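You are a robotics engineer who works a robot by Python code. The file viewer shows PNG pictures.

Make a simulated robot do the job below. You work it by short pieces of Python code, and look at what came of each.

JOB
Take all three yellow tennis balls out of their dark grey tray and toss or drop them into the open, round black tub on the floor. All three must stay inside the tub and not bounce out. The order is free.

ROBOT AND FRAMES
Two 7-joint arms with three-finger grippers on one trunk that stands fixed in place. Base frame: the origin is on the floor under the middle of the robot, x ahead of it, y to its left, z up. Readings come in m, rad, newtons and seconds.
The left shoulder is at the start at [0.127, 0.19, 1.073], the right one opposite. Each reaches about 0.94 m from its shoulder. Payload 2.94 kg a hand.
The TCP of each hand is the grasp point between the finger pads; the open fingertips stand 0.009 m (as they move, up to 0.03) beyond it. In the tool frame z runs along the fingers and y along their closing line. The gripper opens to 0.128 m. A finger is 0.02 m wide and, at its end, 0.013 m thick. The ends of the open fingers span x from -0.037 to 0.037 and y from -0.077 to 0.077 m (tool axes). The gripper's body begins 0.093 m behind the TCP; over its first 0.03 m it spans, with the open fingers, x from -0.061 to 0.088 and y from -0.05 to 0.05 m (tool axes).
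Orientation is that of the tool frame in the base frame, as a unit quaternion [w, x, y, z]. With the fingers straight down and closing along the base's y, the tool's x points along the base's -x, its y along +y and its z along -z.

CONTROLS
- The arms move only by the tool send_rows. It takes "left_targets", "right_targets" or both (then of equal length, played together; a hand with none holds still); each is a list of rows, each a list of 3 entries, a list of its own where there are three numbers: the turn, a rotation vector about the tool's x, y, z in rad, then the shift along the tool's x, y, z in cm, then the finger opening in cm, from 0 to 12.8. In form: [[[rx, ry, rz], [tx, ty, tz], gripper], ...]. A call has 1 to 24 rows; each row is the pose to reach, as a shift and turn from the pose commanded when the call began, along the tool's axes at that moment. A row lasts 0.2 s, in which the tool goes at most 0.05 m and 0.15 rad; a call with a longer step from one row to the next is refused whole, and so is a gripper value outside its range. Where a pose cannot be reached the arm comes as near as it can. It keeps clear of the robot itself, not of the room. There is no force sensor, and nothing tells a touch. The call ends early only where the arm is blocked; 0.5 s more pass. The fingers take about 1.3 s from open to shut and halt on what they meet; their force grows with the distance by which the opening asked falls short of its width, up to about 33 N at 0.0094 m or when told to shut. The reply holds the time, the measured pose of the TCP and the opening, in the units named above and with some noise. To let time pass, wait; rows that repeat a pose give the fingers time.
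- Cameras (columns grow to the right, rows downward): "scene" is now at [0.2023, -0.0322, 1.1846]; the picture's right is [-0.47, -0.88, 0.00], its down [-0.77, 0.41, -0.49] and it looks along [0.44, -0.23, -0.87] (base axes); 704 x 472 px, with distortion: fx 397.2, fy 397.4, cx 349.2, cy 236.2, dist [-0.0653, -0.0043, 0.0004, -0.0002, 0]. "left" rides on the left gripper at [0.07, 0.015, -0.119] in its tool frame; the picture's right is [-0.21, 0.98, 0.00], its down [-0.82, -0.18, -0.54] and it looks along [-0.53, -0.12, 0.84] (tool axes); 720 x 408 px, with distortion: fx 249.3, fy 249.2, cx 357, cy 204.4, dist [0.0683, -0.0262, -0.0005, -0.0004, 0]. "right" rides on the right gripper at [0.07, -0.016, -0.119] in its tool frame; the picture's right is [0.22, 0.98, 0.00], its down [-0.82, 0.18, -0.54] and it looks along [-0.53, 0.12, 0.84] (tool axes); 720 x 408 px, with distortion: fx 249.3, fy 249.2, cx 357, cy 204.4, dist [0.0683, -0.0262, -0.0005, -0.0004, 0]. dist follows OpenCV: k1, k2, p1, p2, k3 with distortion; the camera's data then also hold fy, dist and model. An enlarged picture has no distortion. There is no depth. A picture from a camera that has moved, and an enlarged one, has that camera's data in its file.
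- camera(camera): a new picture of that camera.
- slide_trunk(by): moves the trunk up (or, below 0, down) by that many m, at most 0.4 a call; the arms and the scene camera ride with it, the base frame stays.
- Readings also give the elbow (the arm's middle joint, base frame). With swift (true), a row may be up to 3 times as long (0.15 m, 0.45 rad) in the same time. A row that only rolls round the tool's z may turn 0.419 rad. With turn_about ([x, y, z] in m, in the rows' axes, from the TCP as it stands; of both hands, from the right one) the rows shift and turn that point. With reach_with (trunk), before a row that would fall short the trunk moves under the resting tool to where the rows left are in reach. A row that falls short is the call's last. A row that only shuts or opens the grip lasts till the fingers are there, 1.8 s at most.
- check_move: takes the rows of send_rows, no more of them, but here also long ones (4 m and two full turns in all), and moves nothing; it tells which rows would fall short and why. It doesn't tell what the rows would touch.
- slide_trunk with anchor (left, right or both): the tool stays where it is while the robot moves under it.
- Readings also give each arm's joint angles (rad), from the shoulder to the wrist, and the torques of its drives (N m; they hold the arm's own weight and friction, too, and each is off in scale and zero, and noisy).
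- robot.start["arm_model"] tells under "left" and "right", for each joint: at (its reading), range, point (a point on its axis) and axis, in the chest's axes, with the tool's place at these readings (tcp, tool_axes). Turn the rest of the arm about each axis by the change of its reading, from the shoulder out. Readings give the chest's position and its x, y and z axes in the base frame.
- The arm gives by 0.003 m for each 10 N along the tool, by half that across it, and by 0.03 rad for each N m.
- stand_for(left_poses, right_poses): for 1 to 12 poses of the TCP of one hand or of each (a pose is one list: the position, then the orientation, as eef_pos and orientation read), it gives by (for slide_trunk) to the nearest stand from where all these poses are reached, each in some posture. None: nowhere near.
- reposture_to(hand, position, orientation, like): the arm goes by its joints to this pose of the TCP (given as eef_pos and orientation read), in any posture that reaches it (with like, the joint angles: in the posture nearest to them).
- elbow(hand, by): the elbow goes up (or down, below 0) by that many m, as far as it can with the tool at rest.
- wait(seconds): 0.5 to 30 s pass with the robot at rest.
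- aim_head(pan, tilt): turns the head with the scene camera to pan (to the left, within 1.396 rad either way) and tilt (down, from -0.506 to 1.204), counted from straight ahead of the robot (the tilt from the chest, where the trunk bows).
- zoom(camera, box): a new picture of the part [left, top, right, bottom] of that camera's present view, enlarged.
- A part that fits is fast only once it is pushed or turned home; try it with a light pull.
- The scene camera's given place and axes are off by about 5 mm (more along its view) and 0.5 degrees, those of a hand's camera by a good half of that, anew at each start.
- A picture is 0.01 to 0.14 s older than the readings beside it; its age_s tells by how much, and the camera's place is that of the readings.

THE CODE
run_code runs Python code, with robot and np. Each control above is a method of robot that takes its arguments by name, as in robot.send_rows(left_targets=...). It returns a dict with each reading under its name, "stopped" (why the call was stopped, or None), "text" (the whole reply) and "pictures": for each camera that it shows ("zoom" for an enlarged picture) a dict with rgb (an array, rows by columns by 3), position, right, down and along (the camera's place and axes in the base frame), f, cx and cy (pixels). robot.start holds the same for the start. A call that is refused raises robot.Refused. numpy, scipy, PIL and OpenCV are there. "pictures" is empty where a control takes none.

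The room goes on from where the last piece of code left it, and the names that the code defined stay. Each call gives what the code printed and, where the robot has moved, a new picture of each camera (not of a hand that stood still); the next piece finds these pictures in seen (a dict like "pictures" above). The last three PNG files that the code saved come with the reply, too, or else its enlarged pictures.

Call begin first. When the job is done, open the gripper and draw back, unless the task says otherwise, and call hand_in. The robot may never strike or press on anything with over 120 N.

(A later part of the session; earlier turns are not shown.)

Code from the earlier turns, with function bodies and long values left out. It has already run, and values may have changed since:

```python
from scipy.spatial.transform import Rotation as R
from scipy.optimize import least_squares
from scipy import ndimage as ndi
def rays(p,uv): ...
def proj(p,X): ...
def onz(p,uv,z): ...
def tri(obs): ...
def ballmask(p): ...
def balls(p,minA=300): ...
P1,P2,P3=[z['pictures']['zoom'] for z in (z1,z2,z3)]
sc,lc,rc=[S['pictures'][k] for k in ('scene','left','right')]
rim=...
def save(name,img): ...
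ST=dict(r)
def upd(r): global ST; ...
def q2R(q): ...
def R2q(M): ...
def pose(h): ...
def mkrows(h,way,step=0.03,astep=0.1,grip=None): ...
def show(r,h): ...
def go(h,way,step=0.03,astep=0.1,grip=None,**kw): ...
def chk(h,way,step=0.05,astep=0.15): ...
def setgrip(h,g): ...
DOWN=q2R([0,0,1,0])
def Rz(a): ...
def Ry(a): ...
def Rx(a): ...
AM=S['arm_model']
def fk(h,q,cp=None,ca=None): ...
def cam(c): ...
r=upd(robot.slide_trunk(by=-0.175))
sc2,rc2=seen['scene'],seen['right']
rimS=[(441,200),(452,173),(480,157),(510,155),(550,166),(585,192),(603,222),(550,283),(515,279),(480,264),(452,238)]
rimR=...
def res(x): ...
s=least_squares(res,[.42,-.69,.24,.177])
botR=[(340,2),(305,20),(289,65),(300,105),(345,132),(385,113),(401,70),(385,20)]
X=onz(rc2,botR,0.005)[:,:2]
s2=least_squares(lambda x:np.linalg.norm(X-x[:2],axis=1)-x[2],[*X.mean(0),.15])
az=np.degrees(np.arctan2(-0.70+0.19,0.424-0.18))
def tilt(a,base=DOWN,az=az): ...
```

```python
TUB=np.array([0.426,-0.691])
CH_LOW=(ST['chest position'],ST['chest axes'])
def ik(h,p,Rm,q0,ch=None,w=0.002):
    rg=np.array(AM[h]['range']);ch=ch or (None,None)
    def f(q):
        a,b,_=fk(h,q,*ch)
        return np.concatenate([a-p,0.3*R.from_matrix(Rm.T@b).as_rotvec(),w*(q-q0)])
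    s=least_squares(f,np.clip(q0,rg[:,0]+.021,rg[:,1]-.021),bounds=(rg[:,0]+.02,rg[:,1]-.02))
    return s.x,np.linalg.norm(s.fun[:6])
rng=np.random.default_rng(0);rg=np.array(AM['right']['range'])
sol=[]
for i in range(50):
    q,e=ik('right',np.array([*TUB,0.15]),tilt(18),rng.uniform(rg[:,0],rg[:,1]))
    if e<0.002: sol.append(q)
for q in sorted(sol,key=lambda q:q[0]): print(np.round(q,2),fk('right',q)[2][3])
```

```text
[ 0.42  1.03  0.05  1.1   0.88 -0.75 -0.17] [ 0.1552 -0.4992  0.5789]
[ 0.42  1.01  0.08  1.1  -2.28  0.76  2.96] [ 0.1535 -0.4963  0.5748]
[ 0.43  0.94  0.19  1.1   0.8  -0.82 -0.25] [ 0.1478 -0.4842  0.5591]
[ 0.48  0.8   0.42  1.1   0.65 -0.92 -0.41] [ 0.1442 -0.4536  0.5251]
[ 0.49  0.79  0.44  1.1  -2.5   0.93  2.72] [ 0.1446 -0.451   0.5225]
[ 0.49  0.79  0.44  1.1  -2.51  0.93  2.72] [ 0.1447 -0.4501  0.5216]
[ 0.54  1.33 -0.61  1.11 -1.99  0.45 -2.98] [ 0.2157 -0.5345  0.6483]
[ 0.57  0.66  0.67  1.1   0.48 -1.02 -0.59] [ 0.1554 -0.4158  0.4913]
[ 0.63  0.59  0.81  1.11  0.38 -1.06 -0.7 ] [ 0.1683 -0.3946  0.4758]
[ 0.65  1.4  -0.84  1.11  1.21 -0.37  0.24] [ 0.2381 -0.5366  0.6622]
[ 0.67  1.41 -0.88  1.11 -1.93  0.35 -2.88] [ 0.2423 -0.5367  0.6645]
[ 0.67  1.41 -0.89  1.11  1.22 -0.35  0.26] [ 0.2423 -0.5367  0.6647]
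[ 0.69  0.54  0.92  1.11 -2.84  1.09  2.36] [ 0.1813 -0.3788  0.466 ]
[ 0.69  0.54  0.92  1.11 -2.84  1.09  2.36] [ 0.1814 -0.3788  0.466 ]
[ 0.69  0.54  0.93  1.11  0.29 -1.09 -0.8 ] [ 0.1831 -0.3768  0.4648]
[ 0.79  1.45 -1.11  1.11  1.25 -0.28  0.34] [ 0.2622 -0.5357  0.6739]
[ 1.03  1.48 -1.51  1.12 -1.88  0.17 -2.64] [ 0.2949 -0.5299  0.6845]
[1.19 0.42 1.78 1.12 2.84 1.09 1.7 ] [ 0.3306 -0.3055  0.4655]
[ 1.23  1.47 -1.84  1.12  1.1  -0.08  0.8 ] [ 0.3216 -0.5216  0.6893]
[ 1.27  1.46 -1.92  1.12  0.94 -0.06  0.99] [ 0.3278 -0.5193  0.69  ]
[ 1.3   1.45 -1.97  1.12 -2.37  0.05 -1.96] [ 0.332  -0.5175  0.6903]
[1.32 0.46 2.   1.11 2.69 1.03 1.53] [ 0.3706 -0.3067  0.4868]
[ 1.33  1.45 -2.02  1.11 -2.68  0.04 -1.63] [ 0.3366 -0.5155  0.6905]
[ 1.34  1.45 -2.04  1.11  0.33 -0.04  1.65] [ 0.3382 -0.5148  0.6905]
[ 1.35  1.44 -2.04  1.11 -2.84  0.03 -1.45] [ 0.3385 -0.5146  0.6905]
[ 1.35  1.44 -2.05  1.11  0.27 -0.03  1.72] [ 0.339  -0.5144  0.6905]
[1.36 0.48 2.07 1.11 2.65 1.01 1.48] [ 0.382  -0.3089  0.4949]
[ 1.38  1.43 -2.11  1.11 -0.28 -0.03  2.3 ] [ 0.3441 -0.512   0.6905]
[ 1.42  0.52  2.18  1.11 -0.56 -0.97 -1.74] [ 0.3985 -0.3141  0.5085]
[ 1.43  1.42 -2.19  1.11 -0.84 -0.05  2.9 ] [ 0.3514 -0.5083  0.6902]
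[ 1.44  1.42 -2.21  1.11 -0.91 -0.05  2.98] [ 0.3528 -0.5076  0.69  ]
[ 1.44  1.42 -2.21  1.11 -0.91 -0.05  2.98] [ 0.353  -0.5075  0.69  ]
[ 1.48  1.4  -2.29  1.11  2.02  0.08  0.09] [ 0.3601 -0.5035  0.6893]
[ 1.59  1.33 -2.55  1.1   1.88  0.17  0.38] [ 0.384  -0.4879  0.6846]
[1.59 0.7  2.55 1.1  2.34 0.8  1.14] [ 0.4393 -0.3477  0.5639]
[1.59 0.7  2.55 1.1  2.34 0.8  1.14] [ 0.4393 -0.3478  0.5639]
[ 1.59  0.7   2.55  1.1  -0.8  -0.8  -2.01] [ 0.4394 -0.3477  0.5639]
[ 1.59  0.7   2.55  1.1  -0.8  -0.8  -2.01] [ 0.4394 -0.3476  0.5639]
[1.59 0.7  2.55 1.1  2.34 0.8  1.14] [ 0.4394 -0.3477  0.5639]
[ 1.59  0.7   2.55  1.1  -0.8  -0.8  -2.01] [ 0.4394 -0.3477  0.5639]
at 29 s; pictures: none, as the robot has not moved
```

```python
r=upd(robot.elbow(hand='right',by=0.15));show(r,'right')
for a in (10,18,25):
  for z in (0.15,0.10):
    print(a,z,end=' ');chk('right',[((0.42,-0.67,0.40),tilt(a)),((0.424,-0.69,z),tilt(a))])
```

```text
t 30.6 stop None right [ 0.4205 -0.6597  0.6046] [-0.001 -0.001  1.    -0.001] w 0.128 q [-1.108  1.426  1.548  1.599  1.923 -1.29  -0.29 ] elbow [0.1128, -0.5379, 0.9244] chest [0.153, 0.0002, 0.8047]
10 0.15 11 right hand would fall short: row 8, 9, 10, 11 (row 8: the arm would meet the robot's body; short by 0.004 m and 0.0 rad; another posture of the arm reaches the last pose; with reach_with the robot looks for a place from which the rows are in reach)
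10 0.1 12 right hand would fall short: row 8, 9, 10, 11, 12 (row 8: the arm would meet the robot's body; short by 0.007 m and 0.0 rad; another posture of the arm reaches the last pose; with reach_with the robot looks for a place from which the rows are in reach)
18 0.15 11 right hand would fall short: row 9, 10, 11 (row 9: the arm would meet the robot's body; short by 0.04 m and 0.0 rad; another posture of the arm reaches the last pose; with reach_with the robot looks for a place from which the rows are in reach)
18 0.1 12 right hand would fall short: row 9, 10, 11, 12 (row 9: the arm would meet the robot's body; short by 0.044 m and 0.0 rad; another posture of the arm reaches the last pose; with reach_with the robot looks for a place from which the rows are in reach)
25 0.15 11 right hand would fall short: row 9, 10, 11 (row 9: the arm would meet the robot's body; short by 0.032 m and 0.0 rad; another posture of the arm reaches the last pose; with reach_with the robot looks for a place from which the rows are in reach)
25 0.1 12 right hand would fall short: row 9, 10, 11, 12 (row 9: the arm would meet the robot's body; short by 0.037 m and 0.0 rad; another posture of the arm reaches the last pose; with reach_with the robot looks for a place from which the rows are in reach)
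at 31 s; pictures: scene
```

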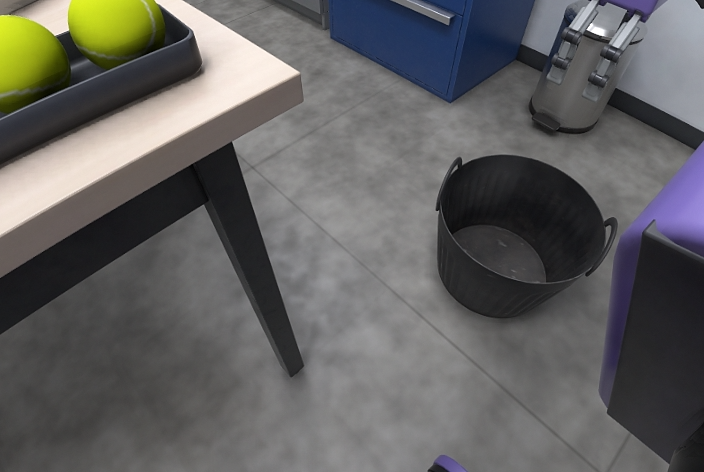

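```python
for q0 in ([0.42,1.03,0.05,1.1,0.88,-0.75,-0.17],[0.65,1.4,-0.84,1.11,1.21,-0.37,0.24],[0.57,0.66,0.67,1.1,0.48,-1.02,-0.59]):
    q=np.array(q0);print()
    for z in (0.15,0.2,0.25,0.3,0.35,0.4,0.45,0.5,0.55,0.6):
        q,e=ik('right',np.array([*TUB,z]),tilt(18),q);print(z,np.round(q,2),round(e,4),fk('right',q)[2][3])
```

```text
0.15 [ 0.42  1.03  0.05  1.1   0.88 -0.75 -0.17] 0.0 [ 0.1554 -0.4994  0.5791]
0.2 [ 0.29  1.1   0.13  1.27  0.9  -0.83 -0.09] 0.0 [ 0.1344 -0.518   0.6133]
0.25 [ 0.17  1.16  0.24  1.41  0.94 -0.89 -0.04] 0.0 [ 0.1188 -0.5322  0.6478]
0.3 [ 0.05  1.2   0.37  1.52  0.99 -0.96 -0.02] 0.0 [ 0.1056 -0.5416  0.6802]
0.35 [-0.07  1.23  0.52  1.62  1.04 -1.03 -0.02] 0.0 [ 0.0934 -0.5467  0.7076]
0.4 [-0.16  1.23  0.68  1.69  1.09 -1.12 -0.04] 0.0 [ 0.082  -0.5486  0.7291]
0.45 [-0.23  1.23  0.84  1.74  1.14 -1.21 -0.06] 0.0 [ 0.0729 -0.5489  0.7459]
0.5 [-0.28  1.23  0.99  1.78  1.19 -1.31 -0.09] 0.0 [ 0.0671 -0.5489  0.7595]
0.55 [-0.32  1.23  1.14  1.8   1.24 -1.42 -0.11] 0.0 [ 0.0654 -0.5494  0.7715]
0.6 [-0.34  1.25  1.27  1.79  1.29 -1.53 -0.14] 0.0 [ 0.068  -0.5507  0.7828]

0.15 [ 0.65  1.4  -0.84  1.11  1.21 -0.37  0.24] 0.0 [ 0.2382 -0.5367  0.6623]
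0.2 [ 0.56  1.55 -0.81  1.29  1.18 -0.37  0.37] 0.0 [ 0.2389 -0.5512  0.7167]
0.25 [ 0.49  1.71 -0.8   1.43  1.2  -0.34  0.46] 0.0 [ 0.2483 -0.5554  0.7726]
0.3 [ 0.44  1.87 -0.83  1.55  1.27 -0.27  0.51] 0.0 [ 0.2651 -0.5489  0.8288]
0.35 [ 0.42  2.04 -0.89  1.64  1.43 -0.19  0.46] 0.0 [ 0.2843 -0.5323  0.8817]
0.4 [ 0.59  2.17 -1.07  1.72  1.74 -0.16  0.19] 0.0001 [ 0.2863 -0.5152  0.9267]
0.45 [ 0.83  2.27 -1.25  1.78  1.96 -0.23 -0.06] 0.0001 [ 0.2655 -0.5027  0.9634]
0.5 [ 0.99  2.37 -1.33  1.82  2.08 -0.33 -0.21] 0.0 [ 0.2398 -0.4888  0.9939]
0.55 [ 1.1   2.47 -1.35  1.83  2.16 -0.44 -0.32] 0.0 [ 0.214  -0.4735  1.0182]
0.6 [ 1.21  2.55 -1.35  1.82  2.18 -0.58 -0.37] 0.0 [ 0.1842 -0.461   1.0336]

0.15 [ 0.57  0.66  0.67  1.1   0.48 -1.02 -0.59] 0.0 [ 0.1554 -0.4161  0.4916]
0.2 [ 0.5   0.67  0.7   1.28  0.5  -1.15 -0.55] 0.0 [ 0.1332 -0.424   0.5003]
0.25 [ 0.45  0.69  0.74  1.43  0.53 -1.28 -0.51] 0.0 [ 0.1181 -0.434   0.5114]
0.3 [ 0.41  0.72  0.79  1.54  0.57 -1.39 -0.49] 0.0 [ 0.1084 -0.4454  0.524 ]
0.35 [ 0.38  0.76  0.85  1.64  0.61 -1.5  -0.46] 0.0 [ 0.1034 -0.4579  0.5379]
0.4 [ 0.36  0.81  0.91  1.71  0.66 -1.61 -0.44] 0.0 [ 0.1028 -0.4714  0.5531]
0.45 [ 0.34  0.87  0.98  1.77  0.72 -1.71 -0.43] 0.0 [ 0.1061 -0.4854  0.5696]
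0.5 [ 0.33  0.93  1.06  1.8   0.77 -1.81 -0.41] 0.0 [ 0.1131 -0.4997  0.5879]
0.55 [ 0.33  1.    1.13  1.81  0.82 -1.91 -0.4 ] 0.0 [ 0.1235 -0.5139  0.6083]
0.6 [ 0.31  1.09  1.2   1.81  0.9  -1.99 -0.38] 0.0 [ 0.1313 -0.5296  0.6375]
at 31 s; pictures: none, as the robot has not moved
```

```python
r=upd(robot.elbow(hand='right',by=-0.2));show(r,'right')
r=go('right',[((0.42,-0.67,0.45),tilt(15))])
r=upd(robot.elbow(hand='right',by=0.58-r['right_elbow'][2]));show(r,'right')
for a in (10,15,22):
  for z in (0.15,0.10):
    print(a,z,end=' ');chk('right',[((0.424,-0.69,0.35),tilt(a)),((0.426,-0.70,z),tilt(a))])
```

```text
t 32.4 stop None right [ 0.4202 -0.6596  0.6046] [-0.001  0.     1.    -0.001] w 0.128 q [-0.339  1.356  1.271  1.607  1.569 -1.698 -0.213] elbow [0.1015, -0.5603, 0.8015] chest [0.1509, 0.0002, 0.8069]
t 34.1 stop None right [ 0.4221 -0.6693  0.4506] [ 0.055  0.     0.991 -0.118] w 0.128 q [-0.316  1.278  0.84   1.77   1.222 -1.171 -0.019] elbow [0.0766, -0.553, 0.7735] chest [0.1518, 0.0005, 0.8106]
t 34.5 stop None right [ 0.4218 -0.6693  0.451 ] [ 0.056 -0.002  0.991 -0.117] w 0.128 q [-0.318  1.276  0.841  1.77   1.223 -1.173 -0.021] elbow [0.0764, -0.5523, 0.772] chest [0.1518, 0.0004, 0.8105]
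10 0.15 8 right hand would fall short: row 5, 6, 7, 8 (row 5: the arm would meet the robot's body; short by 0.024 m and 0.0 rad; another posture of the arm reaches the last pose; with reach_with the robot looks for a place from which the rows are in reach)
10 0.1 9 right hand would fall short: row 5, 6, 7, 8, 9 (row 5: the arm would meet the robot's body; short by 0.032 m and 0.0 rad; another posture of the arm reaches the last pose; with reach_with the robot looks for a place from which the rows are in reach)
15 0.15 8 right hand would fall short: row 5, 6, 7, 8 (row 5: the arm would meet the robot's body; short by 0.021 m and 0.0 rad; another posture of the arm reaches the last pose; with reach_with the robot looks for a place from which the rows are in reach)
15 0.1 9 right hand would fall short: row 5, 6, 7, 8, 9 (row 5: the arm would meet the robot's body; short by 0.024 m and 0.0 rad; another posture of the arm reaches the last pose; with reach_with the robot looks for a place from which the rows are in reach)
22 0.15 8 right hand would fall short: row 5, 6, 7, 8 (row 5: the arm would meet the robot's body; short by 0.015 m and 0.0 rad; another posture of the arm reaches the last pose; with reach_with the robot looks for a place from which the rows are in reach)
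22 0.1 9 right hand would fall short: row 5, 6, 7, 8, 9 (row 5: the arm would meet the robot's body; short by 0.019 m and 0.0 rad; another posture of the arm reaches the last pose; with reach_with the robot looks for a place from which the rows are in reach)
at 35 s; pictures: scene, right
```

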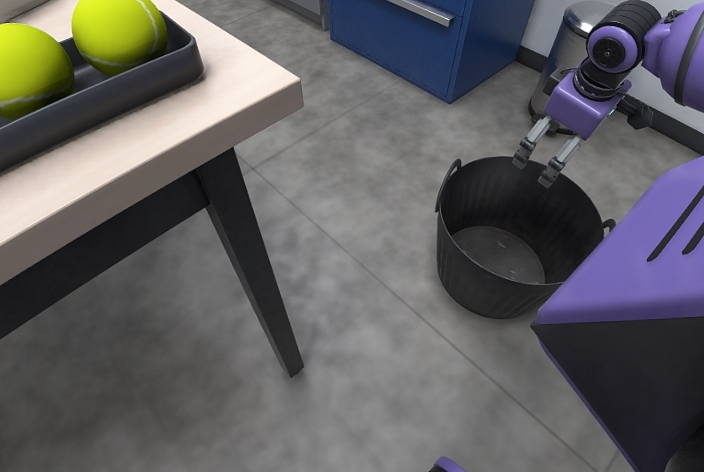

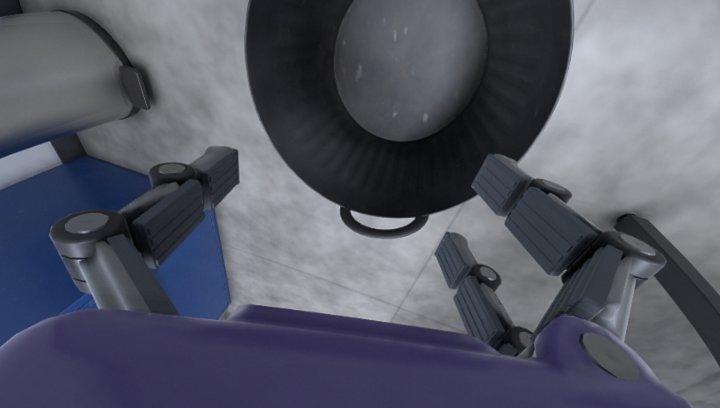

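```python
pp=np.array([0.42,-0.68,0.46])
q,e=ik('right',pp,tilt(15),np.array([0.83,2.27,-1.25,1.78,1.96,-0.23,-0.06]));print(q,e)
try:
    r=upd(robot.reposture_to(hand='right',position=pp.tolist(),orientation=R2q(tilt(15)),like=q.tolist()));show(r,'right')
    for a in (10,15,22):
      for z in (0.15,0.10):
        print(a,z,end=' ');chk('right',[((0.424,-0.69,0.35),tilt(a)),((0.426,-0.70,z),tilt(a))])
except robot.Refused as e: print(e)
```

```text
[ 0.9393  2.2778 -1.3141  1.7881  2.063  -0.3052 -0.1938] 1.978123655490181e-05
it found no way there; nothing moved
at 35 s; pictures: scene
```

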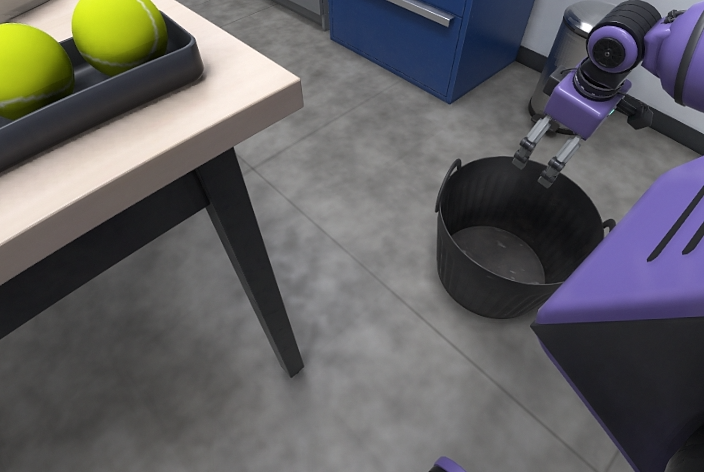

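```python
def jac(h,q):
    p,Rm,_=fk(h,q);J=[]
    for i in range(7):
        d=np.zeros(7);d[i]=1e-5;a,b,_=fk(h,q+d)
        J.append(np.concatenate([(a-p),R.from_matrix(b@Rm.T).as_rotvec()])/1e-5)
    return np.array(J).T
def selfm(p,Rm,q0,sg,n=60,every=5):
    q,e=ik('right',np.array(p),Rm,np.array(q0));v0=None
    for i in range(n):
        v=np.linalg.svd(jac('right',q))[2][-1]
        if v0 is None: v=v*np.sign(v[1])*sg
        elif v@v0<0: v=-v
        v0=v
        if i%every==0: print('  ',np.round(q,2),np.round(fk('right',q)[2][3],2))
        qn=q+0.08*v
        if (qn<rg[:,0]+.02).any() or (qn>rg[:,1]-.02).any(): print('   limit');break
        q,e=ik('right',np.array(p),Rm,qn)
qc=ST['right_joint angles']
for p,a in [((0.42,-0.68,0.45),15),((0.42,-0.68,0.33),15),((0.42,-0.78,0.42),0),((0.50,-0.70,0.42),0),((0.33,-0.72,0.42),0)]:
    print(p,a);selfm(p,tilt(a),qc,1)
```

```text
(0.42, -0.68, 0.45) 15
   [-0.31  1.28  0.84  1.74  1.23 -1.16 -0.05] [ 0.08 -0.55  0.77]
   [-0.59  1.41  0.89  1.73  1.36 -0.95  0.02] [ 0.1  -0.56  0.84]
   [-0.89  1.51  1.    1.71  1.46 -0.78  0.06] [ 0.13 -0.55  0.88]
   limit
(0.42, -0.68, 0.33) 15
   [-0.02  1.22  0.45  1.58  1.07 -1.02 -0.05] [ 0.1  -0.54  0.7 ]
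   [-0.17  1.42  0.34  1.57  1.21 -0.8   0.08] [ 0.13 -0.56  0.76]
   [-0.33  1.64  0.26  1.56  1.35 -0.58  0.18] [ 0.18 -0.56  0.82]
   [-0.57  1.81  0.29  1.54  1.48 -0.38  0.25] [ 0.23 -0.55  0.85]
   [-0.87  1.87  0.52  1.52  1.53 -0.31  0.26] [ 0.25 -0.55  0.86]
   limit
(0.42, -0.78, 0.42) 0
   [ 0.21  1.38  0.57  0.97  1.45 -1.4  -0.65] [ 0.18 -0.56  0.72]
   [ 0.07  1.5   0.41  0.97  1.72 -1.25 -0.65] [ 0.18 -0.56  0.76]
   [-0.05  1.63  0.26  0.96  2.01 -1.1  -0.7 ] [ 0.2  -0.56  0.8 ]
   [-0.15  1.76  0.09  0.95  2.31 -0.99 -0.79] [ 0.23 -0.56  0.82]
   [-0.13  1.86 -0.14  0.95  2.57 -0.92 -0.89] [ 0.25 -0.55  0.84]
   [ 0.09  1.9  -0.44  0.97  2.68 -0.9  -0.94] [ 0.27 -0.55  0.85]
   [ 0.37  1.91 -0.73  0.98  2.7  -0.89 -0.95] [ 0.27 -0.55  0.85]
   [ 0.65  1.92 -1.01  1.    2.7  -0.89 -0.96] [ 0.27 -0.54  0.85]
   [ 0.93  1.92 -1.3   1.    2.69 -0.88 -0.96] [ 0.27 -0.54  0.85]
   [ 1.22  1.92 -1.58  1.01  2.68 -0.88 -0.97] [ 0.27 -0.54  0.85]
   [ 1.5   1.92 -1.85  1.    2.67 -0.88 -0.97] [ 0.27 -0.54  0.85]
   [ 1.79  1.92 -2.14  1.    2.66 -0.88 -0.97] [ 0.28 -0.54  0.85]
(0.5, -0.7, 0.42) 0
   [ 0.33  1.42  0.42  1.19  1.43 -1.4  -0.36] [ 0.2  -0.55  0.72]
   [ 0.19  1.58  0.28  1.18  1.69 -1.22 -0.36] [ 0.21 -0.56  0.77]
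   [ 0.06  1.74  0.15  1.17  1.95 -1.05 -0.41] [ 0.24 -0.56  0.81]
   [-0.03  1.88  0.01  1.17  2.24 -0.91 -0.5 ] [ 0.27 -0.54  0.85]
   [ 0.17  1.93 -0.26  1.18  2.32 -0.88 -0.54] [ 0.28 -0.54  0.86]
   [ 0.45  1.93 -0.55  1.2   2.32 -0.87 -0.54] [ 0.28 -0.54  0.86]
   [ 0.74  1.93 -0.83  1.21  2.31 -0.87 -0.54] [ 0.28 -0.54  0.86]
   [ 1.02  1.93 -1.1   1.22  2.29 -0.87 -0.54] [ 0.28 -0.54  0.86]
   [ 1.31  1.93 -1.38  1.23  2.27 -0.87 -0.54] [ 0.28 -0.54  0.86]
   [ 1.6   1.93 -1.66  1.23  2.25 -0.87 -0.53] [ 0.28 -0.54  0.86]
   [ 1.88  1.93 -1.94  1.23  2.23 -0.88 -0.53] [ 0.28 -0.54  0.86]
   [ 2.17  1.93 -2.22  1.22  2.22 -0.88 -0.53] [ 0.28 -0.54  0.86]
(0.33, -0.72, 0.42) 0
   [-0.26  1.19  0.83  1.45  1.48 -1.3  -0.48] [ 0.06 -0.54  0.75]
   [-0.48  1.33  0.78  1.44  1.7  -1.09 -0.48] [ 0.08 -0.55  0.81]
   [-0.72  1.45  0.77  1.42  1.92 -0.91 -0.54] [ 0.11 -0.56  0.86]
   [-0.97  1.56  0.83  1.41  2.15 -0.77 -0.63] [ 0.15 -0.55  0.89]
   limit
at 35 s; pictures: none, as the robot has not moved
```

```python
for way in [
 [((0.52,-0.70,0.42),DOWN),((0.47,-0.70,0.30),DOWN),((0.45,-0.70,0.17),tilt(5))],
 [((0.52,-0.70,0.42),DOWN),((0.47,-0.70,0.30),DOWN),((0.45,-0.71,0.15),tilt(15))],
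 [((0.55,-0.68,0.40),DOWN),((0.47,-0.68,0.30),DOWN),((0.45,-0.68,0.17),DOWN)],
 [((0.47,-0.72,0.40),DOWN),((0.46,-0.71,0.30),DOWN),((0.46,-0.71,0.18),tilt(8))],
 [((0.43,-0.69,0.40),DOWN),((0.43,-0.69,0.18),DOWN)],
 ]:
    chk('right',way)
```

```text
9 right hand would fall short: row 6, 7, 8, 9 (row 6: joint 1, 5 at its end (1 is at the shoulder); short by 0.046 m and 0.0 rad; another posture of the arm reaches the last pose; with reach_with the robot looks for a place from which the rows are in reach)
10 right hand would fall short: row 6, 7, 8, 9, 10 (row 6: joint 1, 5 at its end (1 is at the shoulder); short by 0.046 m and 0.0 rad; another posture of the arm reaches the last pose; with reach_with the robot looks for a place from which the rows are in reach)
9 right hand would fall short: row 6, 7, 8, 9 (row 6: the arm would meet the robot's body; short by 0.029 m and 0.0 rad; another posture of the arm reaches the last pose; with reach_with the robot looks for a place from which the rows are in reach)
8 right hand would fall short: row 4, 5, 6, 7, 8 (row 4: the arm would meet the robot's body; short by 0.015 m and 0.0 rad; another posture of the arm reaches the last pose; with reach_with the robot looks for a place from which the rows are in reach)
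7 right hand would fall short: row 4, 5, 6, 7 (row 4: joint 1, 5 at its end (1 is at the shoulder); short by 0.008 m and 0.0 rad; another posture of the arm reaches the last pose; with reach_with the robot looks for a place from which the rows are in reach)
at 35 s; pictures: scene
```

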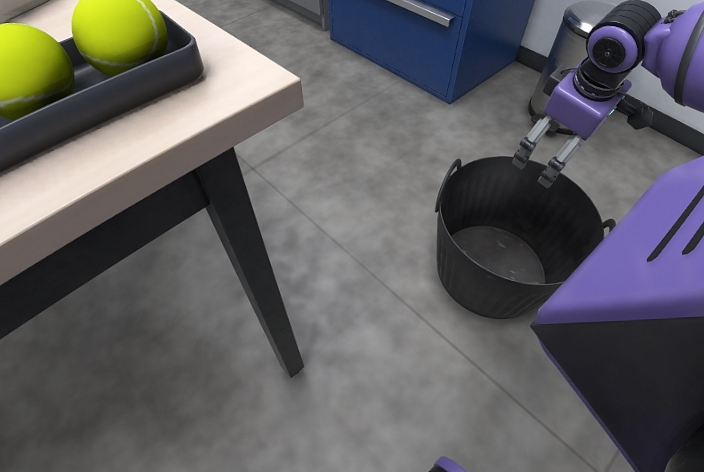

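```python
print('cabinet corner',onz(sc,[(510,122),(420,42),(585,90)],0),'bin',onz(sc,[(615,160)],0))
r=go('right',[((0.54,-0.69,0.45),DOWN)])
pp=np.array([0.53,-0.69,0.47])
q,e=ik('right',pp,DOWN,np.array([1.0,2.0,-1.1,1.22,2.29,-0.87,-0.54]));print(q,e)
try:
    r=upd(robot.reposture_to(hand='right',position=pp.tolist(),orientation=R2q(DOWN),like=q.tolist()));show(r,'right')
    for a in (5,15,22):
      for z in (0.15,0.10):
        print(a,z,end=' ');chk('right',[((0.43,-0.69,0.38),tilt(a)),((0.426,-0.70,z),tilt(a))])
except robot.Refused as e: print(e)
```

```text
cabinet corner [[ 0.9617 -1.207   0.    ]
 [ 1.5937 -1.1749  0.    ]
 [ 0.9616 -1.6604  0.    ]] bin [[ 0.6004 -1.459   0.    ]]
t 36.6 stop None right [ 0.5384 -0.6926  0.4514] [0.003 0.001 1.    0.002] w 0.128 q [-0.37   1.991  0.328  1.087  2.347 -0.955 -0.518] elbow [0.2996, -0.5308, 0.8652] chest [0.1516, 0.0002, 0.8104]
[ 1.0649  1.9701 -1.0055  1.2285  2.2133 -0.9987 -0.4589] 8.390794991712683e-06
it found no way there; nothing moved
at 37 s; pictures: scene, right
```

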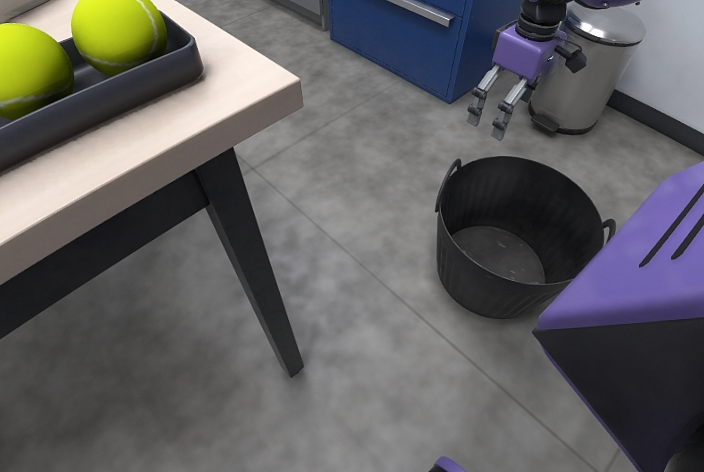

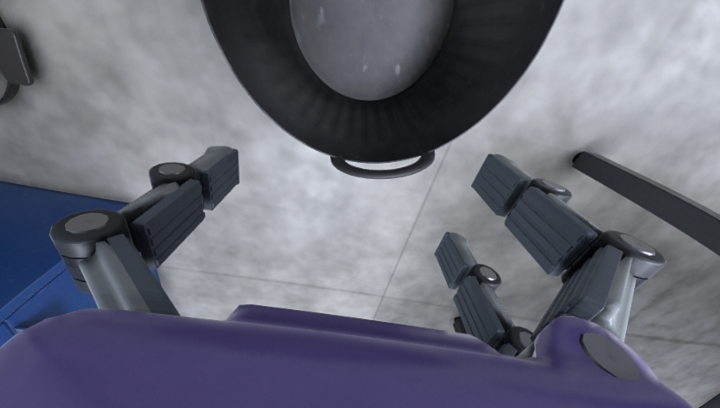

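```python
upd(robot.aim_head(pan=0.0,tilt=0.5))
for a in (5,15,22):
    for z in (0.15,):
        print(a,z,end=' ');chk('right',[((0.43,-0.69,0.38),tilt(a)),((0.426,-0.70,z),tilt(a))])
r=upd(robot.elbow(hand='right',by=-0.15));show(r,'right')
```

```text
5 0.15 8 every row is in reach
15 0.15 8 every row is in reach
22 0.15 8 every row is in reach
t 39.6 stop None right [ 0.538  -0.6912  0.4513] [0.003 0.002 1.    0.003] w 0.128 q [-0.333  1.963  0.34   1.1    2.288 -0.979 -0.49 ] elbow [0.2928, -0.5321, 0.8598] chest [0.1517, -0.0008, 0.8057]
at 40 s; pictures: scene
```

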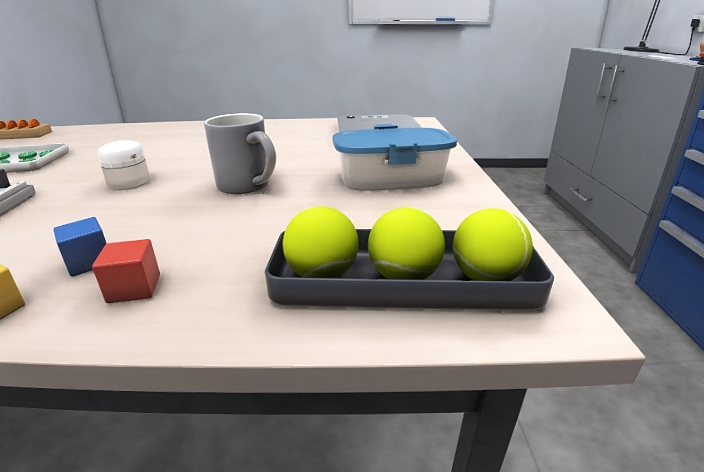

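```python
LOWV=robot.zoom(camera='scene',box=[250,160,570,370])['pictures']['zoom']
save('lowv.png',LOWV['rgb'])
for b in sorted(balls(LOWV),key=lambda b:b[2][0]):
    print(b[2],LOWV['position']+b[0]*0.0335/np.sin(b[1]))
print(LOWV['position'])
r=go('right',[((0.43,-0.69,0.38),tilt(12)),((0.428,-0.693,0.30),tilt(12))])
chk('right',[((0.426,-0.70,0.14),tilt(12))])
```

```text
[157.1773 195.4785] [0.6327 0.025  0.7707]
[309.8284 246.7692] [ 0.9834 -0.0827  0.5335]
[338.3414 183.7549] [ 0.6291 -0.0503  0.7714]
[474.0749 241.1925] [ 0.9466 -0.2411  0.5543]
[542.7964 191.8937] [ 0.6707 -0.1467  0.7515]
[ 0.3257 -0.0001  0.9462]
t 41.7 stop None right [ 0.4283 -0.6934  0.2994] [ 0.042  0.001  0.995 -0.095] w 0.128 q [-0.038  1.646 -0.042  1.419  1.552 -0.579 -0.019] elbow [0.2041, -0.5619, 0.7865] chest [0.1529, -0.001, 0.8034]
4 every row is in reach
at 42 s; pictures: scene, right, lowv.png
```

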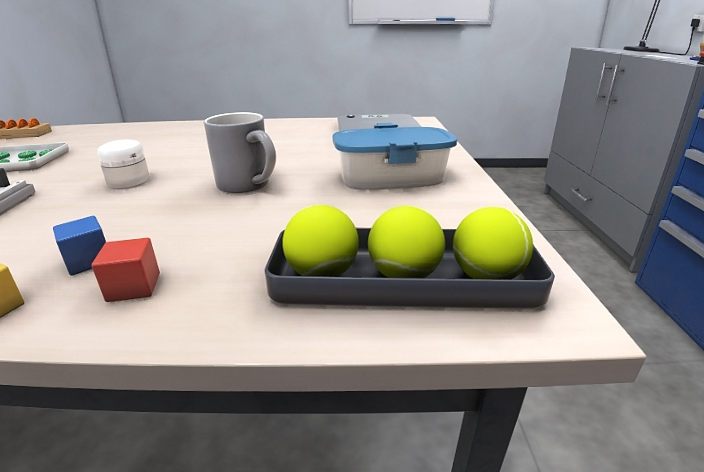

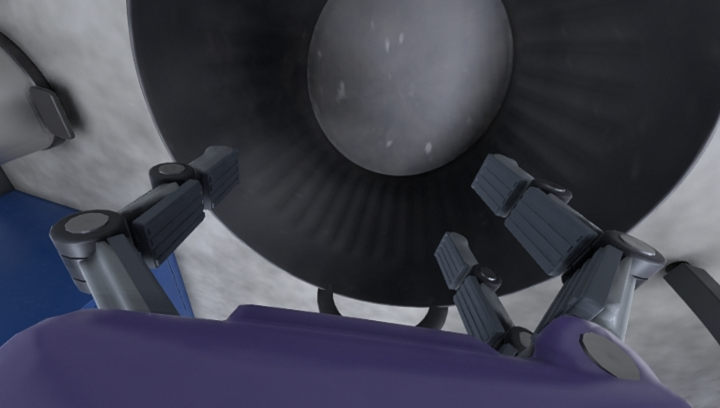

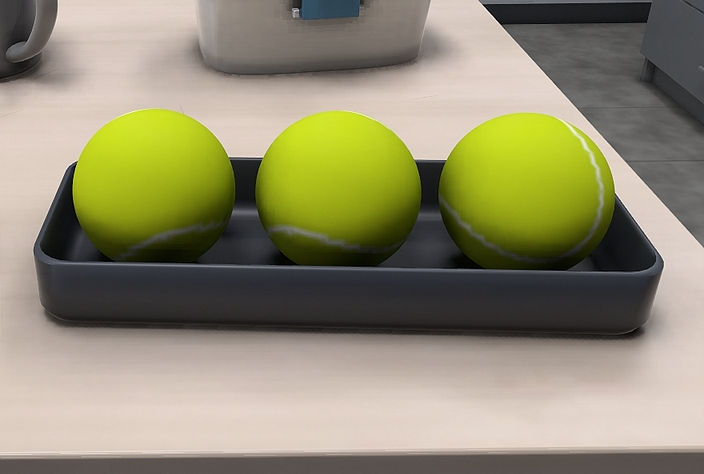

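```python
TUBV=seen['right']
r=go('right',[((0.44,-0.69,0.42),tilt(8)),((0.48,-0.62,0.62),DOWN)])
r=upd(robot.slide_trunk(by=0.275));show(r,'right');show(r,'left');print(r['trunk travel left (down, up)'])
for a in (90,-90):
    print(a)
    chk('right',[((0.55,-0.40,0.92),Rz(a/2)@DOWN),((0.62,-0.125,0.90),Rz(a)@DOWN),((0.622,-0.125,0.78),Rz(a)@DOWN),((0.63,0.025,0.78),Rz(a)@DOWN)])
    print(ik('right',np.array([0.626,-0.05,0.78]),Rz(a)@DOWN,np.array([1.5,0.8,0.8,1.7,1.5,-1.9,-1.0+np.radians(-a)])))
```

```text
t 44.8 stop None right [ 0.4787 -0.621   0.6187] [ 0.002 -0.002  1.    -0.004] w 0.128 q [-0.609  1.52   1.396  1.614  1.714 -1.555 -0.093] elbow [0.1472, -0.5571, 0.8542] chest [0.1516, -0.0001, 0.8037]
t 48.7 stop None right [ 0.4787 -0.6194  0.895 ] [ 0.004 -0.002  1.    -0.003] w 0.128 q [ 0.024  1.663  0.707  1.422  1.621 -1.676 -0.089] elbow [0.1469, -0.5595, 1.095] chest [0.0785, -0.0003, 1.0753]
t 48.7 stop None left [0.2603 0.7385 0.8981] [ 0.    -0.422  0.907  0.   ] w 0.1279 q [ 1.222  2.424 -1.564  1.442  2.491 -1.075 -0.01 ] elbow [0.0804, 0.4859, 1.2762] chest [0.0785, -0.0003, 1.0753]
[-0.276, 0.271]
90
19 every row is in reach
(array([ 1.5206,  0.6579, -0.5902,  1.6364,  1.0266, -1.9871, -0.5868]), np.float64(5.74201692601477e-05))
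-90
19 every row is in reach
(array([ 1.5206,  0.6581, -0.59  ,  1.6363,  1.0266, -1.9871,  2.5545]), np.float64(5.7415000861890974e-05))
at 49 s; pictures: scene, right, left
```

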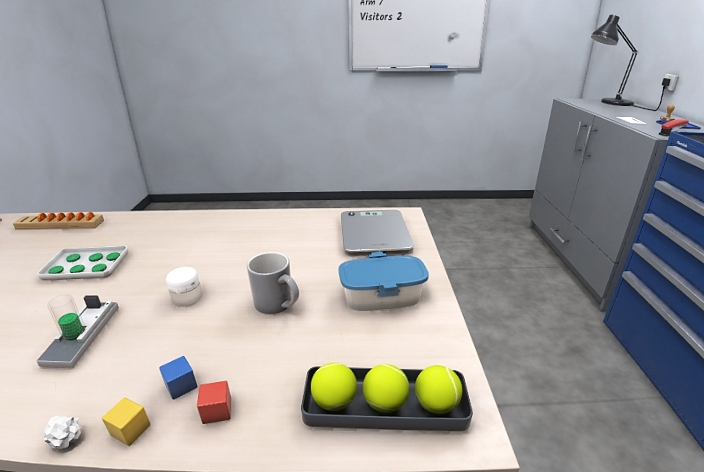

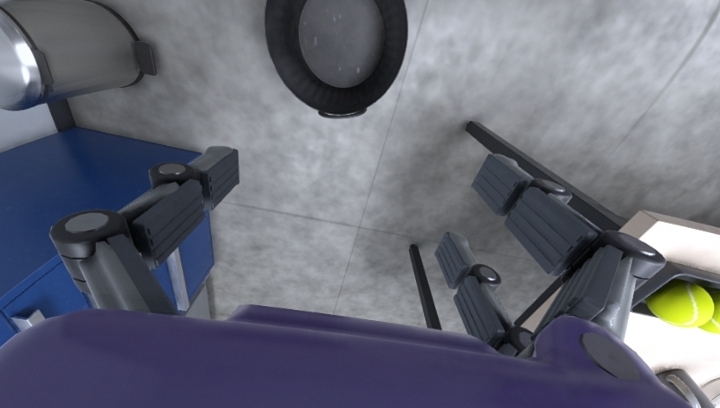

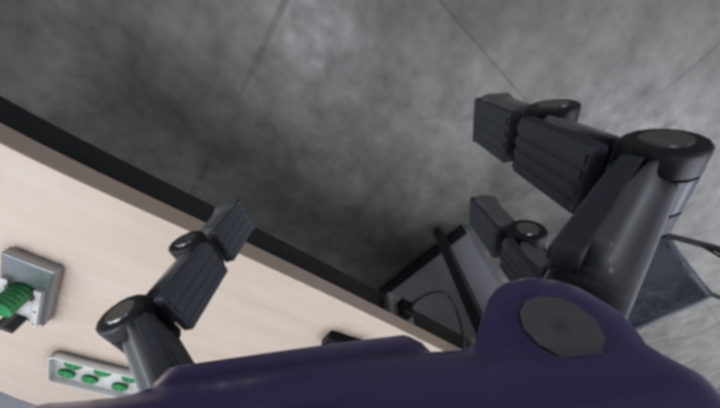

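```python
upd(robot.aim_head(pan=-0.05,tilt=0.7))
RG=Rz(87)@DOWN
r=go('right',[((0.55,-0.40,0.92),Rz(45)@DOWN),((0.622,-0.125,0.90),RG)])
V=[cam('right')]
for b in balls(V[-1]): print(b[2],V[-1]['position']+b[0]*0.0335/np.sin(b[1]))
```

```text
t 54.5 stop None right [ 0.6228 -0.1245  0.9004] [-0.003 -0.689  0.724  0.003] w 0.128 q [ 1.778  1.016 -0.763  1.703  1.464 -1.925 -0.489] elbow [0.4365, -0.3804, 1.0275] chest [0.0783, -0.0005, 1.0743]
[350.3072 184.7344] [ 0.6249 -0.1301  0.8752]
at 55 s; pictures: scene, right
```

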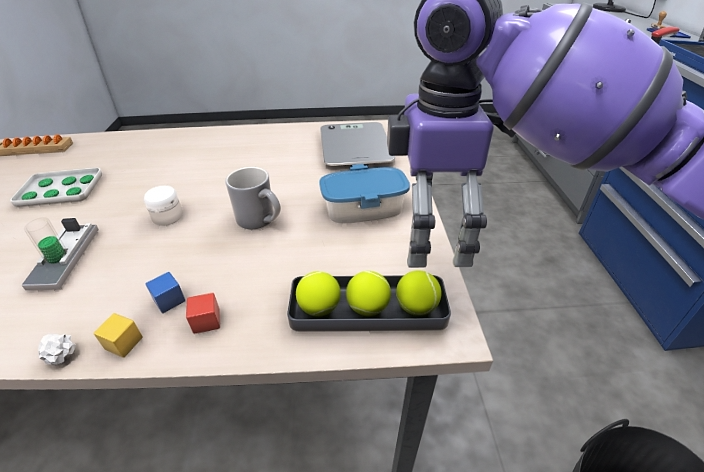

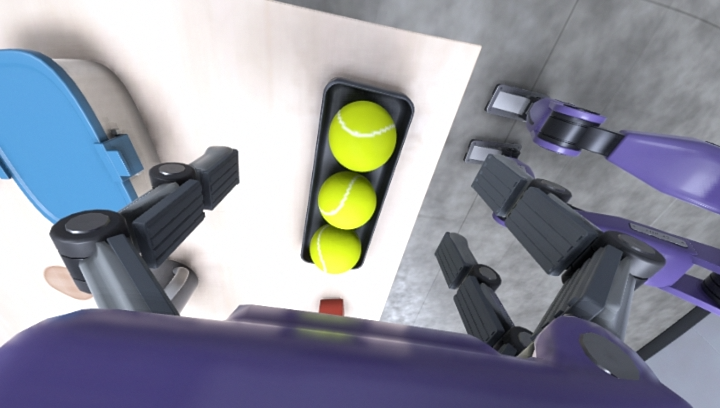

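```python
def zoom(c,box): return robot.zoom(camera=c,box=[int(b) for b in box])['pictures']['zoom']
def zoomat(c,X,hw):
    p=cam(c);u,v=proj(p,X)[0];H,W=p['rgb'].shape[:2];hh=hw*H/W
    u=np.clip(u,hw,W-hw);v=np.clip(v,hh,H-hh)
    return zoom(c,[u-hw,v-hh,u+hw,v+hh])
def fitball(p,X0,r=0.0335,draw=None):
    im=p['rgb'].astype(float);Y=(np.minimum(im[...,0],im[...,1])-im[...,2])/(im.max(2)+25)
    X=np.array(X0,float)
    for it,wd in enumerate((0.3,0.15,0.08)):
        d=X-p['position'];D=np.linalg.norm(d);d/=D;al=np.arcsin(r/D)
        a=np.cross(d,[0.3,1,0.1]);a/=np.linalg.norm(a);b=np.cross(d,a);pts=[]
        for th in np.linspace(0,2*np.pi,120,endpoint=False):
            ss=al*np.linspace(1-wd,1+wd,61)
            uv=proj(p,p['position']+np.cos(ss)[:,None]*d+np.sin(ss)[:,None]*(np.cos(th)*a+np.sin(th)*b))
            y=ndi.map_coordinates(Y,[uv[:,1],uv[:,0]],order=1,mode='nearest')
            g=-ndi.gaussian_filter1d(y,2,order=1);k=g.argmax()
            if y[:k+1].max()-y[k:].min()>0.25 and 2<k<58: pts.append(uv[k])
        rr=rays(p,pts)
        def f(x):
            dd=x-p['position'];DD=np.linalg.norm(dd)
            return (np.arccos(np.clip(rr@(dd/DD),-1,1))-np.arcsin(r/DD))*p['f']
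        s=least_squares(f,X,loss='cauchy',f_scale=1.0);X=s.x
    return X,len(pts),float(np.median(np.abs(s.fun)))
B0=[np.array([0.629,0.025,0.767]),np.array([0.626,-0.05,0.767]),np.array([0.622,-0.125,0.767])]
RV=[zoomat('right',B0[1],200)]
for p in [(0.68,-0.06,0.89),(0.56,-0.04,0.89),(0.622,-0.125,0.87)]:
    go('right',[(p,RG)]);RV.append(zoomat('right',B0[1],220))
for p in RV+[LOWV,P1,P3]:
    print([np.round(fitball(p,b)[0],4) for b in B0])
for i,b in enumerate(B0):
    ob=[]
    for p in RV:
        d=fitball(p,b)[0]-p['position'];ob.append((p,d/np.linalg.norm(d)))
    print('tri',tri(ob))
save('rv.png',np.vstack([np.hstack([RV[0]['rgb'][:400],RV[1]['rgb'][:400]]),np.hstack([RV[2]['rgb'][:400],RV[3]['rgb'][:400]])]))
F={}
for g in (12.8,8.6,6.2):
    setgrip('right',g);F[g]=(zoomat('scene',(0.622,-0.125,0.84),80),cam('right'),pose('right'))
save('fing.png',np.hstack([F[g][0]['rgb'] for g in F]))
save('fing2.png',np.hstack([F[g][1]['rgb'] for g in (8.6,6.2)]))
```

```text
t 55.6 stop None right [ 0.6803 -0.0595  0.8898] [ 0.    -0.688  0.725  0.   ] w 0.128 q [ 1.983  0.874 -1.019  1.426  1.477 -1.78  -0.545] elbow [0.4681, -0.3176, 1.0612] chest [0.0778, -0.001, 1.0743]
t 57.1 stop None right [ 0.5606 -0.0402  0.8884] [ 0.003 -0.688  0.726 -0.001] w 0.128 q [ 1.962  0.993 -1.049  1.89   1.587 -1.744 -0.18 ] elbow [0.4524, -0.3527, 1.0653] chest [0.0778, -0.001, 1.0744]
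t 58.5 stop None right [ 0.6234 -0.1268  0.871 ] [-0.002 -0.689  0.725 -0.001] w 0.128 q [ 1.899  1.119 -1.049  1.726  1.56  -1.703 -0.482] elbow [0.427, -0.395, 1.064] chest [0.0777, -0.0008, 1.0746]
[array([0.6251, 0.0293, 0.7755]), array([ 0.6207, -0.0455,  0.7772]), array([ 0.6164, -0.1193,  0.7765])]
[array([0.6239, 0.0292, 0.7771]), array([ 0.6197, -0.0447,  0.7776]), array([ 0.6152, -0.1186,  0.7768])]
[array([0.6252, 0.0301, 0.7755]), array([ 0.62  , -0.0455,  0.7775]), array([ 0.6152, -0.1201,  0.7791])]
[array([0.6249, 0.0303, 0.7759]), array([ 0.6206, -0.0447,  0.778 ]), array([ 0.6163, -0.1185,  0.7773])]
[array([0.6322, 0.0249, 0.771 ]), array([ 0.6287, -0.0502,  0.7716]), array([ 0.6246, -0.1255,  0.7726])]
[array([0.627 , 0.025 , 0.7627]), array([ 0.6245, -0.0501,  0.7624]), array([ 0.6194, -0.1252,  0.7646])]
[array([0.6222, 0.0281, 0.7811]), array([ 0.6197, -0.0478,  0.7791]), array([ 0.6147, -0.1226,  0.7802])]
tri (array([0.6247, 0.0285, 0.7775]), [0.0009, 0.0007, 0.0003, 0.0002])
tri (array([ 0.6203, -0.0454,  0.7781]), [0.0007, 0.0006, 0.0005, 0.0005])
tri (array([ 0.616 , -0.1194,  0.7783]), [0.0007, 0.0007, 0.001, 0.0006])
t 58.7 stop None right [ 0.6235 -0.127   0.8707] [-0.002 -0.689  0.725 -0.001] w 0.128 q [ 1.899  1.119 -1.051  1.728  1.559 -1.703 -0.48 ] elbow [0.4254, -0.3958, 1.0631] chest [0.0779, -0.0011, 1.0746]
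t 59.9 stop None right [ 0.6231 -0.125   0.8696] [-0.002 -0.689  0.725 -0.001] w 0.0856 q [ 1.897  1.119 -1.051  1.728  1.557 -1.702 -0.48 ] elbow [0.4254, -0.3958, 1.0631] chest [0.0778, -0.001, 1.0746]
t 60.7 stop None right [ 0.623 -0.125  0.87 ] [-0.002 -0.689  0.725 -0.001] w 0.0613 q [ 1.897  1.119 -1.051  1.728  1.557 -1.703 -0.48 ] elbow [0.4254, -0.3958, 1.0631] chest [0.0778, -0.001, 1.0746]
at 61 s; pictures: scene, right, rv.png, fing2.png
```

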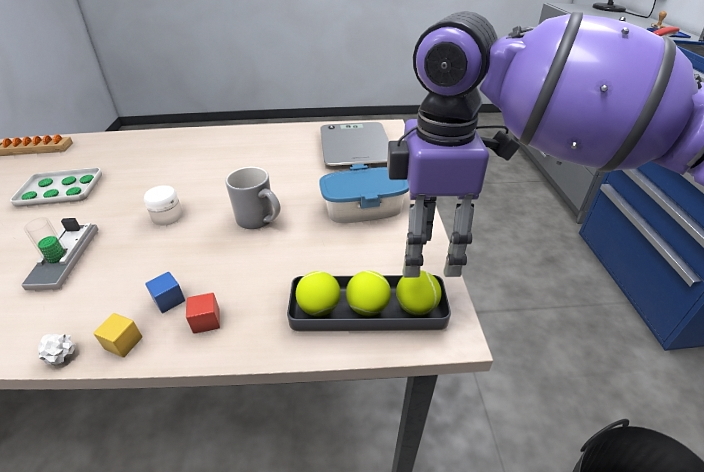

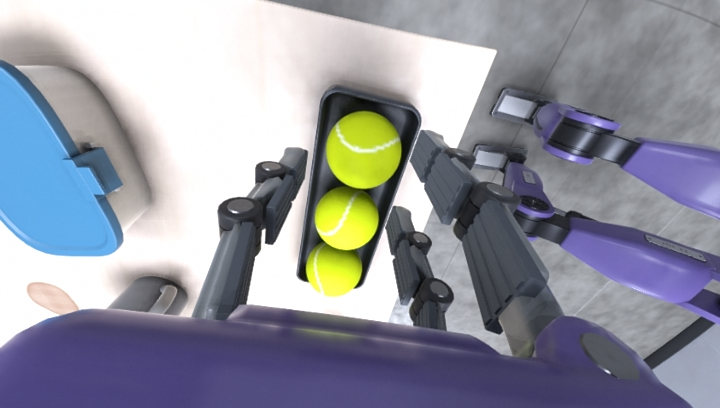

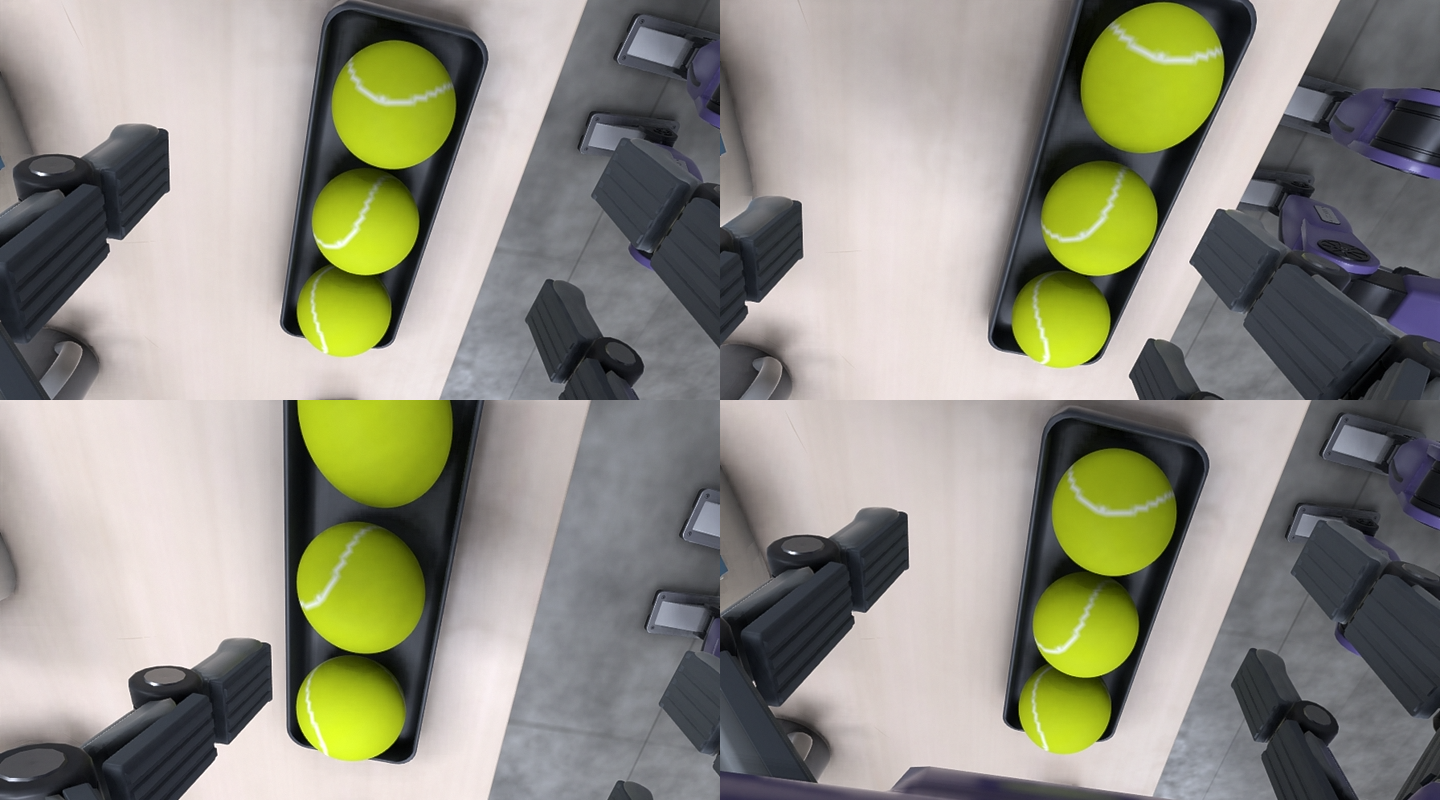

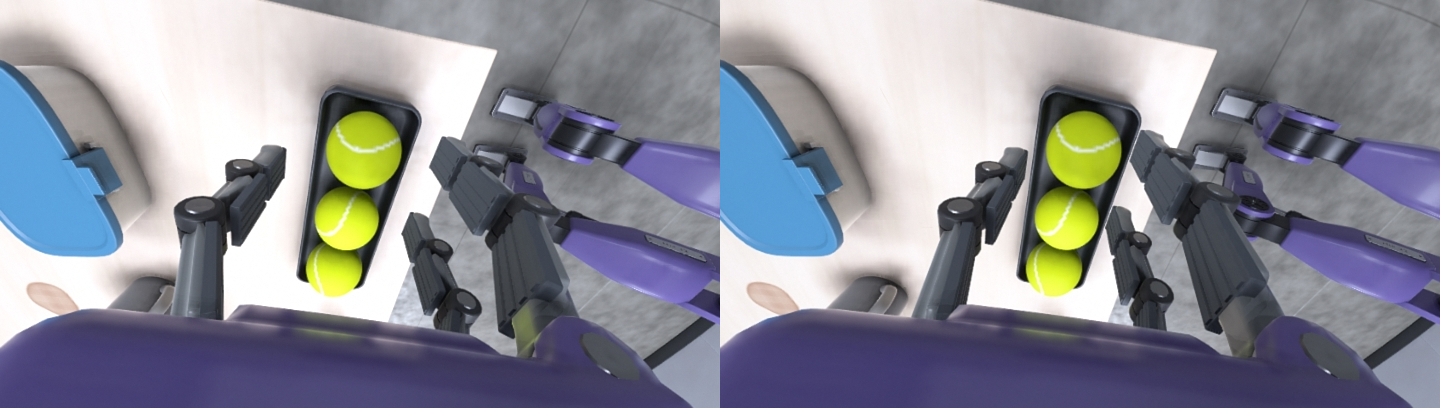

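```python
BALL=[np.array([0.6248,0.029,0.7775]),np.array([0.6203,-0.0453,0.778]),np.array([0.616,-0.1193,0.778])]
def edgeline(obs):
    A=[];b=[]
    def f(x):
        o=[]
        for p,uv in obs:
            X=onz(p,uv,x[2]);o+=list(X[:,0]-(x[0]+x[1]*(X[:,1]+0.045)))
        return o
    s=least_squares(f,[0.6,0.05,0.76]);return s.x,np.abs(s.fun).max()
print('far rim outer',edgeline([(RV[0],[(322,35),(281,320)]),(RV[2],[(284,10),(287,325)]),(RV[3],[(322,35),(284,310)])]))
print('near rim outer',edgeline([(RV[0],[(486,65),(399,335)]),(RV[2],[(483,5),(417,345)]),(RV[1],[(533,35),(386,350)])]))
pw=zoom('right',[260,110,470,260])
save('tips.png',pw['rgb'])
save('fing.png',np.hstack([F[g][0]['rgb'] for g in (12.8,6.2)]))
```

```text
far rim outer (array([0.6641, 0.0568, 0.7675]), np.float64(0.00040963454650344566))
near rim outer (array([0.576 , 0.0524, 0.7705]), np.float64(0.001105753851981861))
at 61 s; pictures: tips.png, fing.png
```

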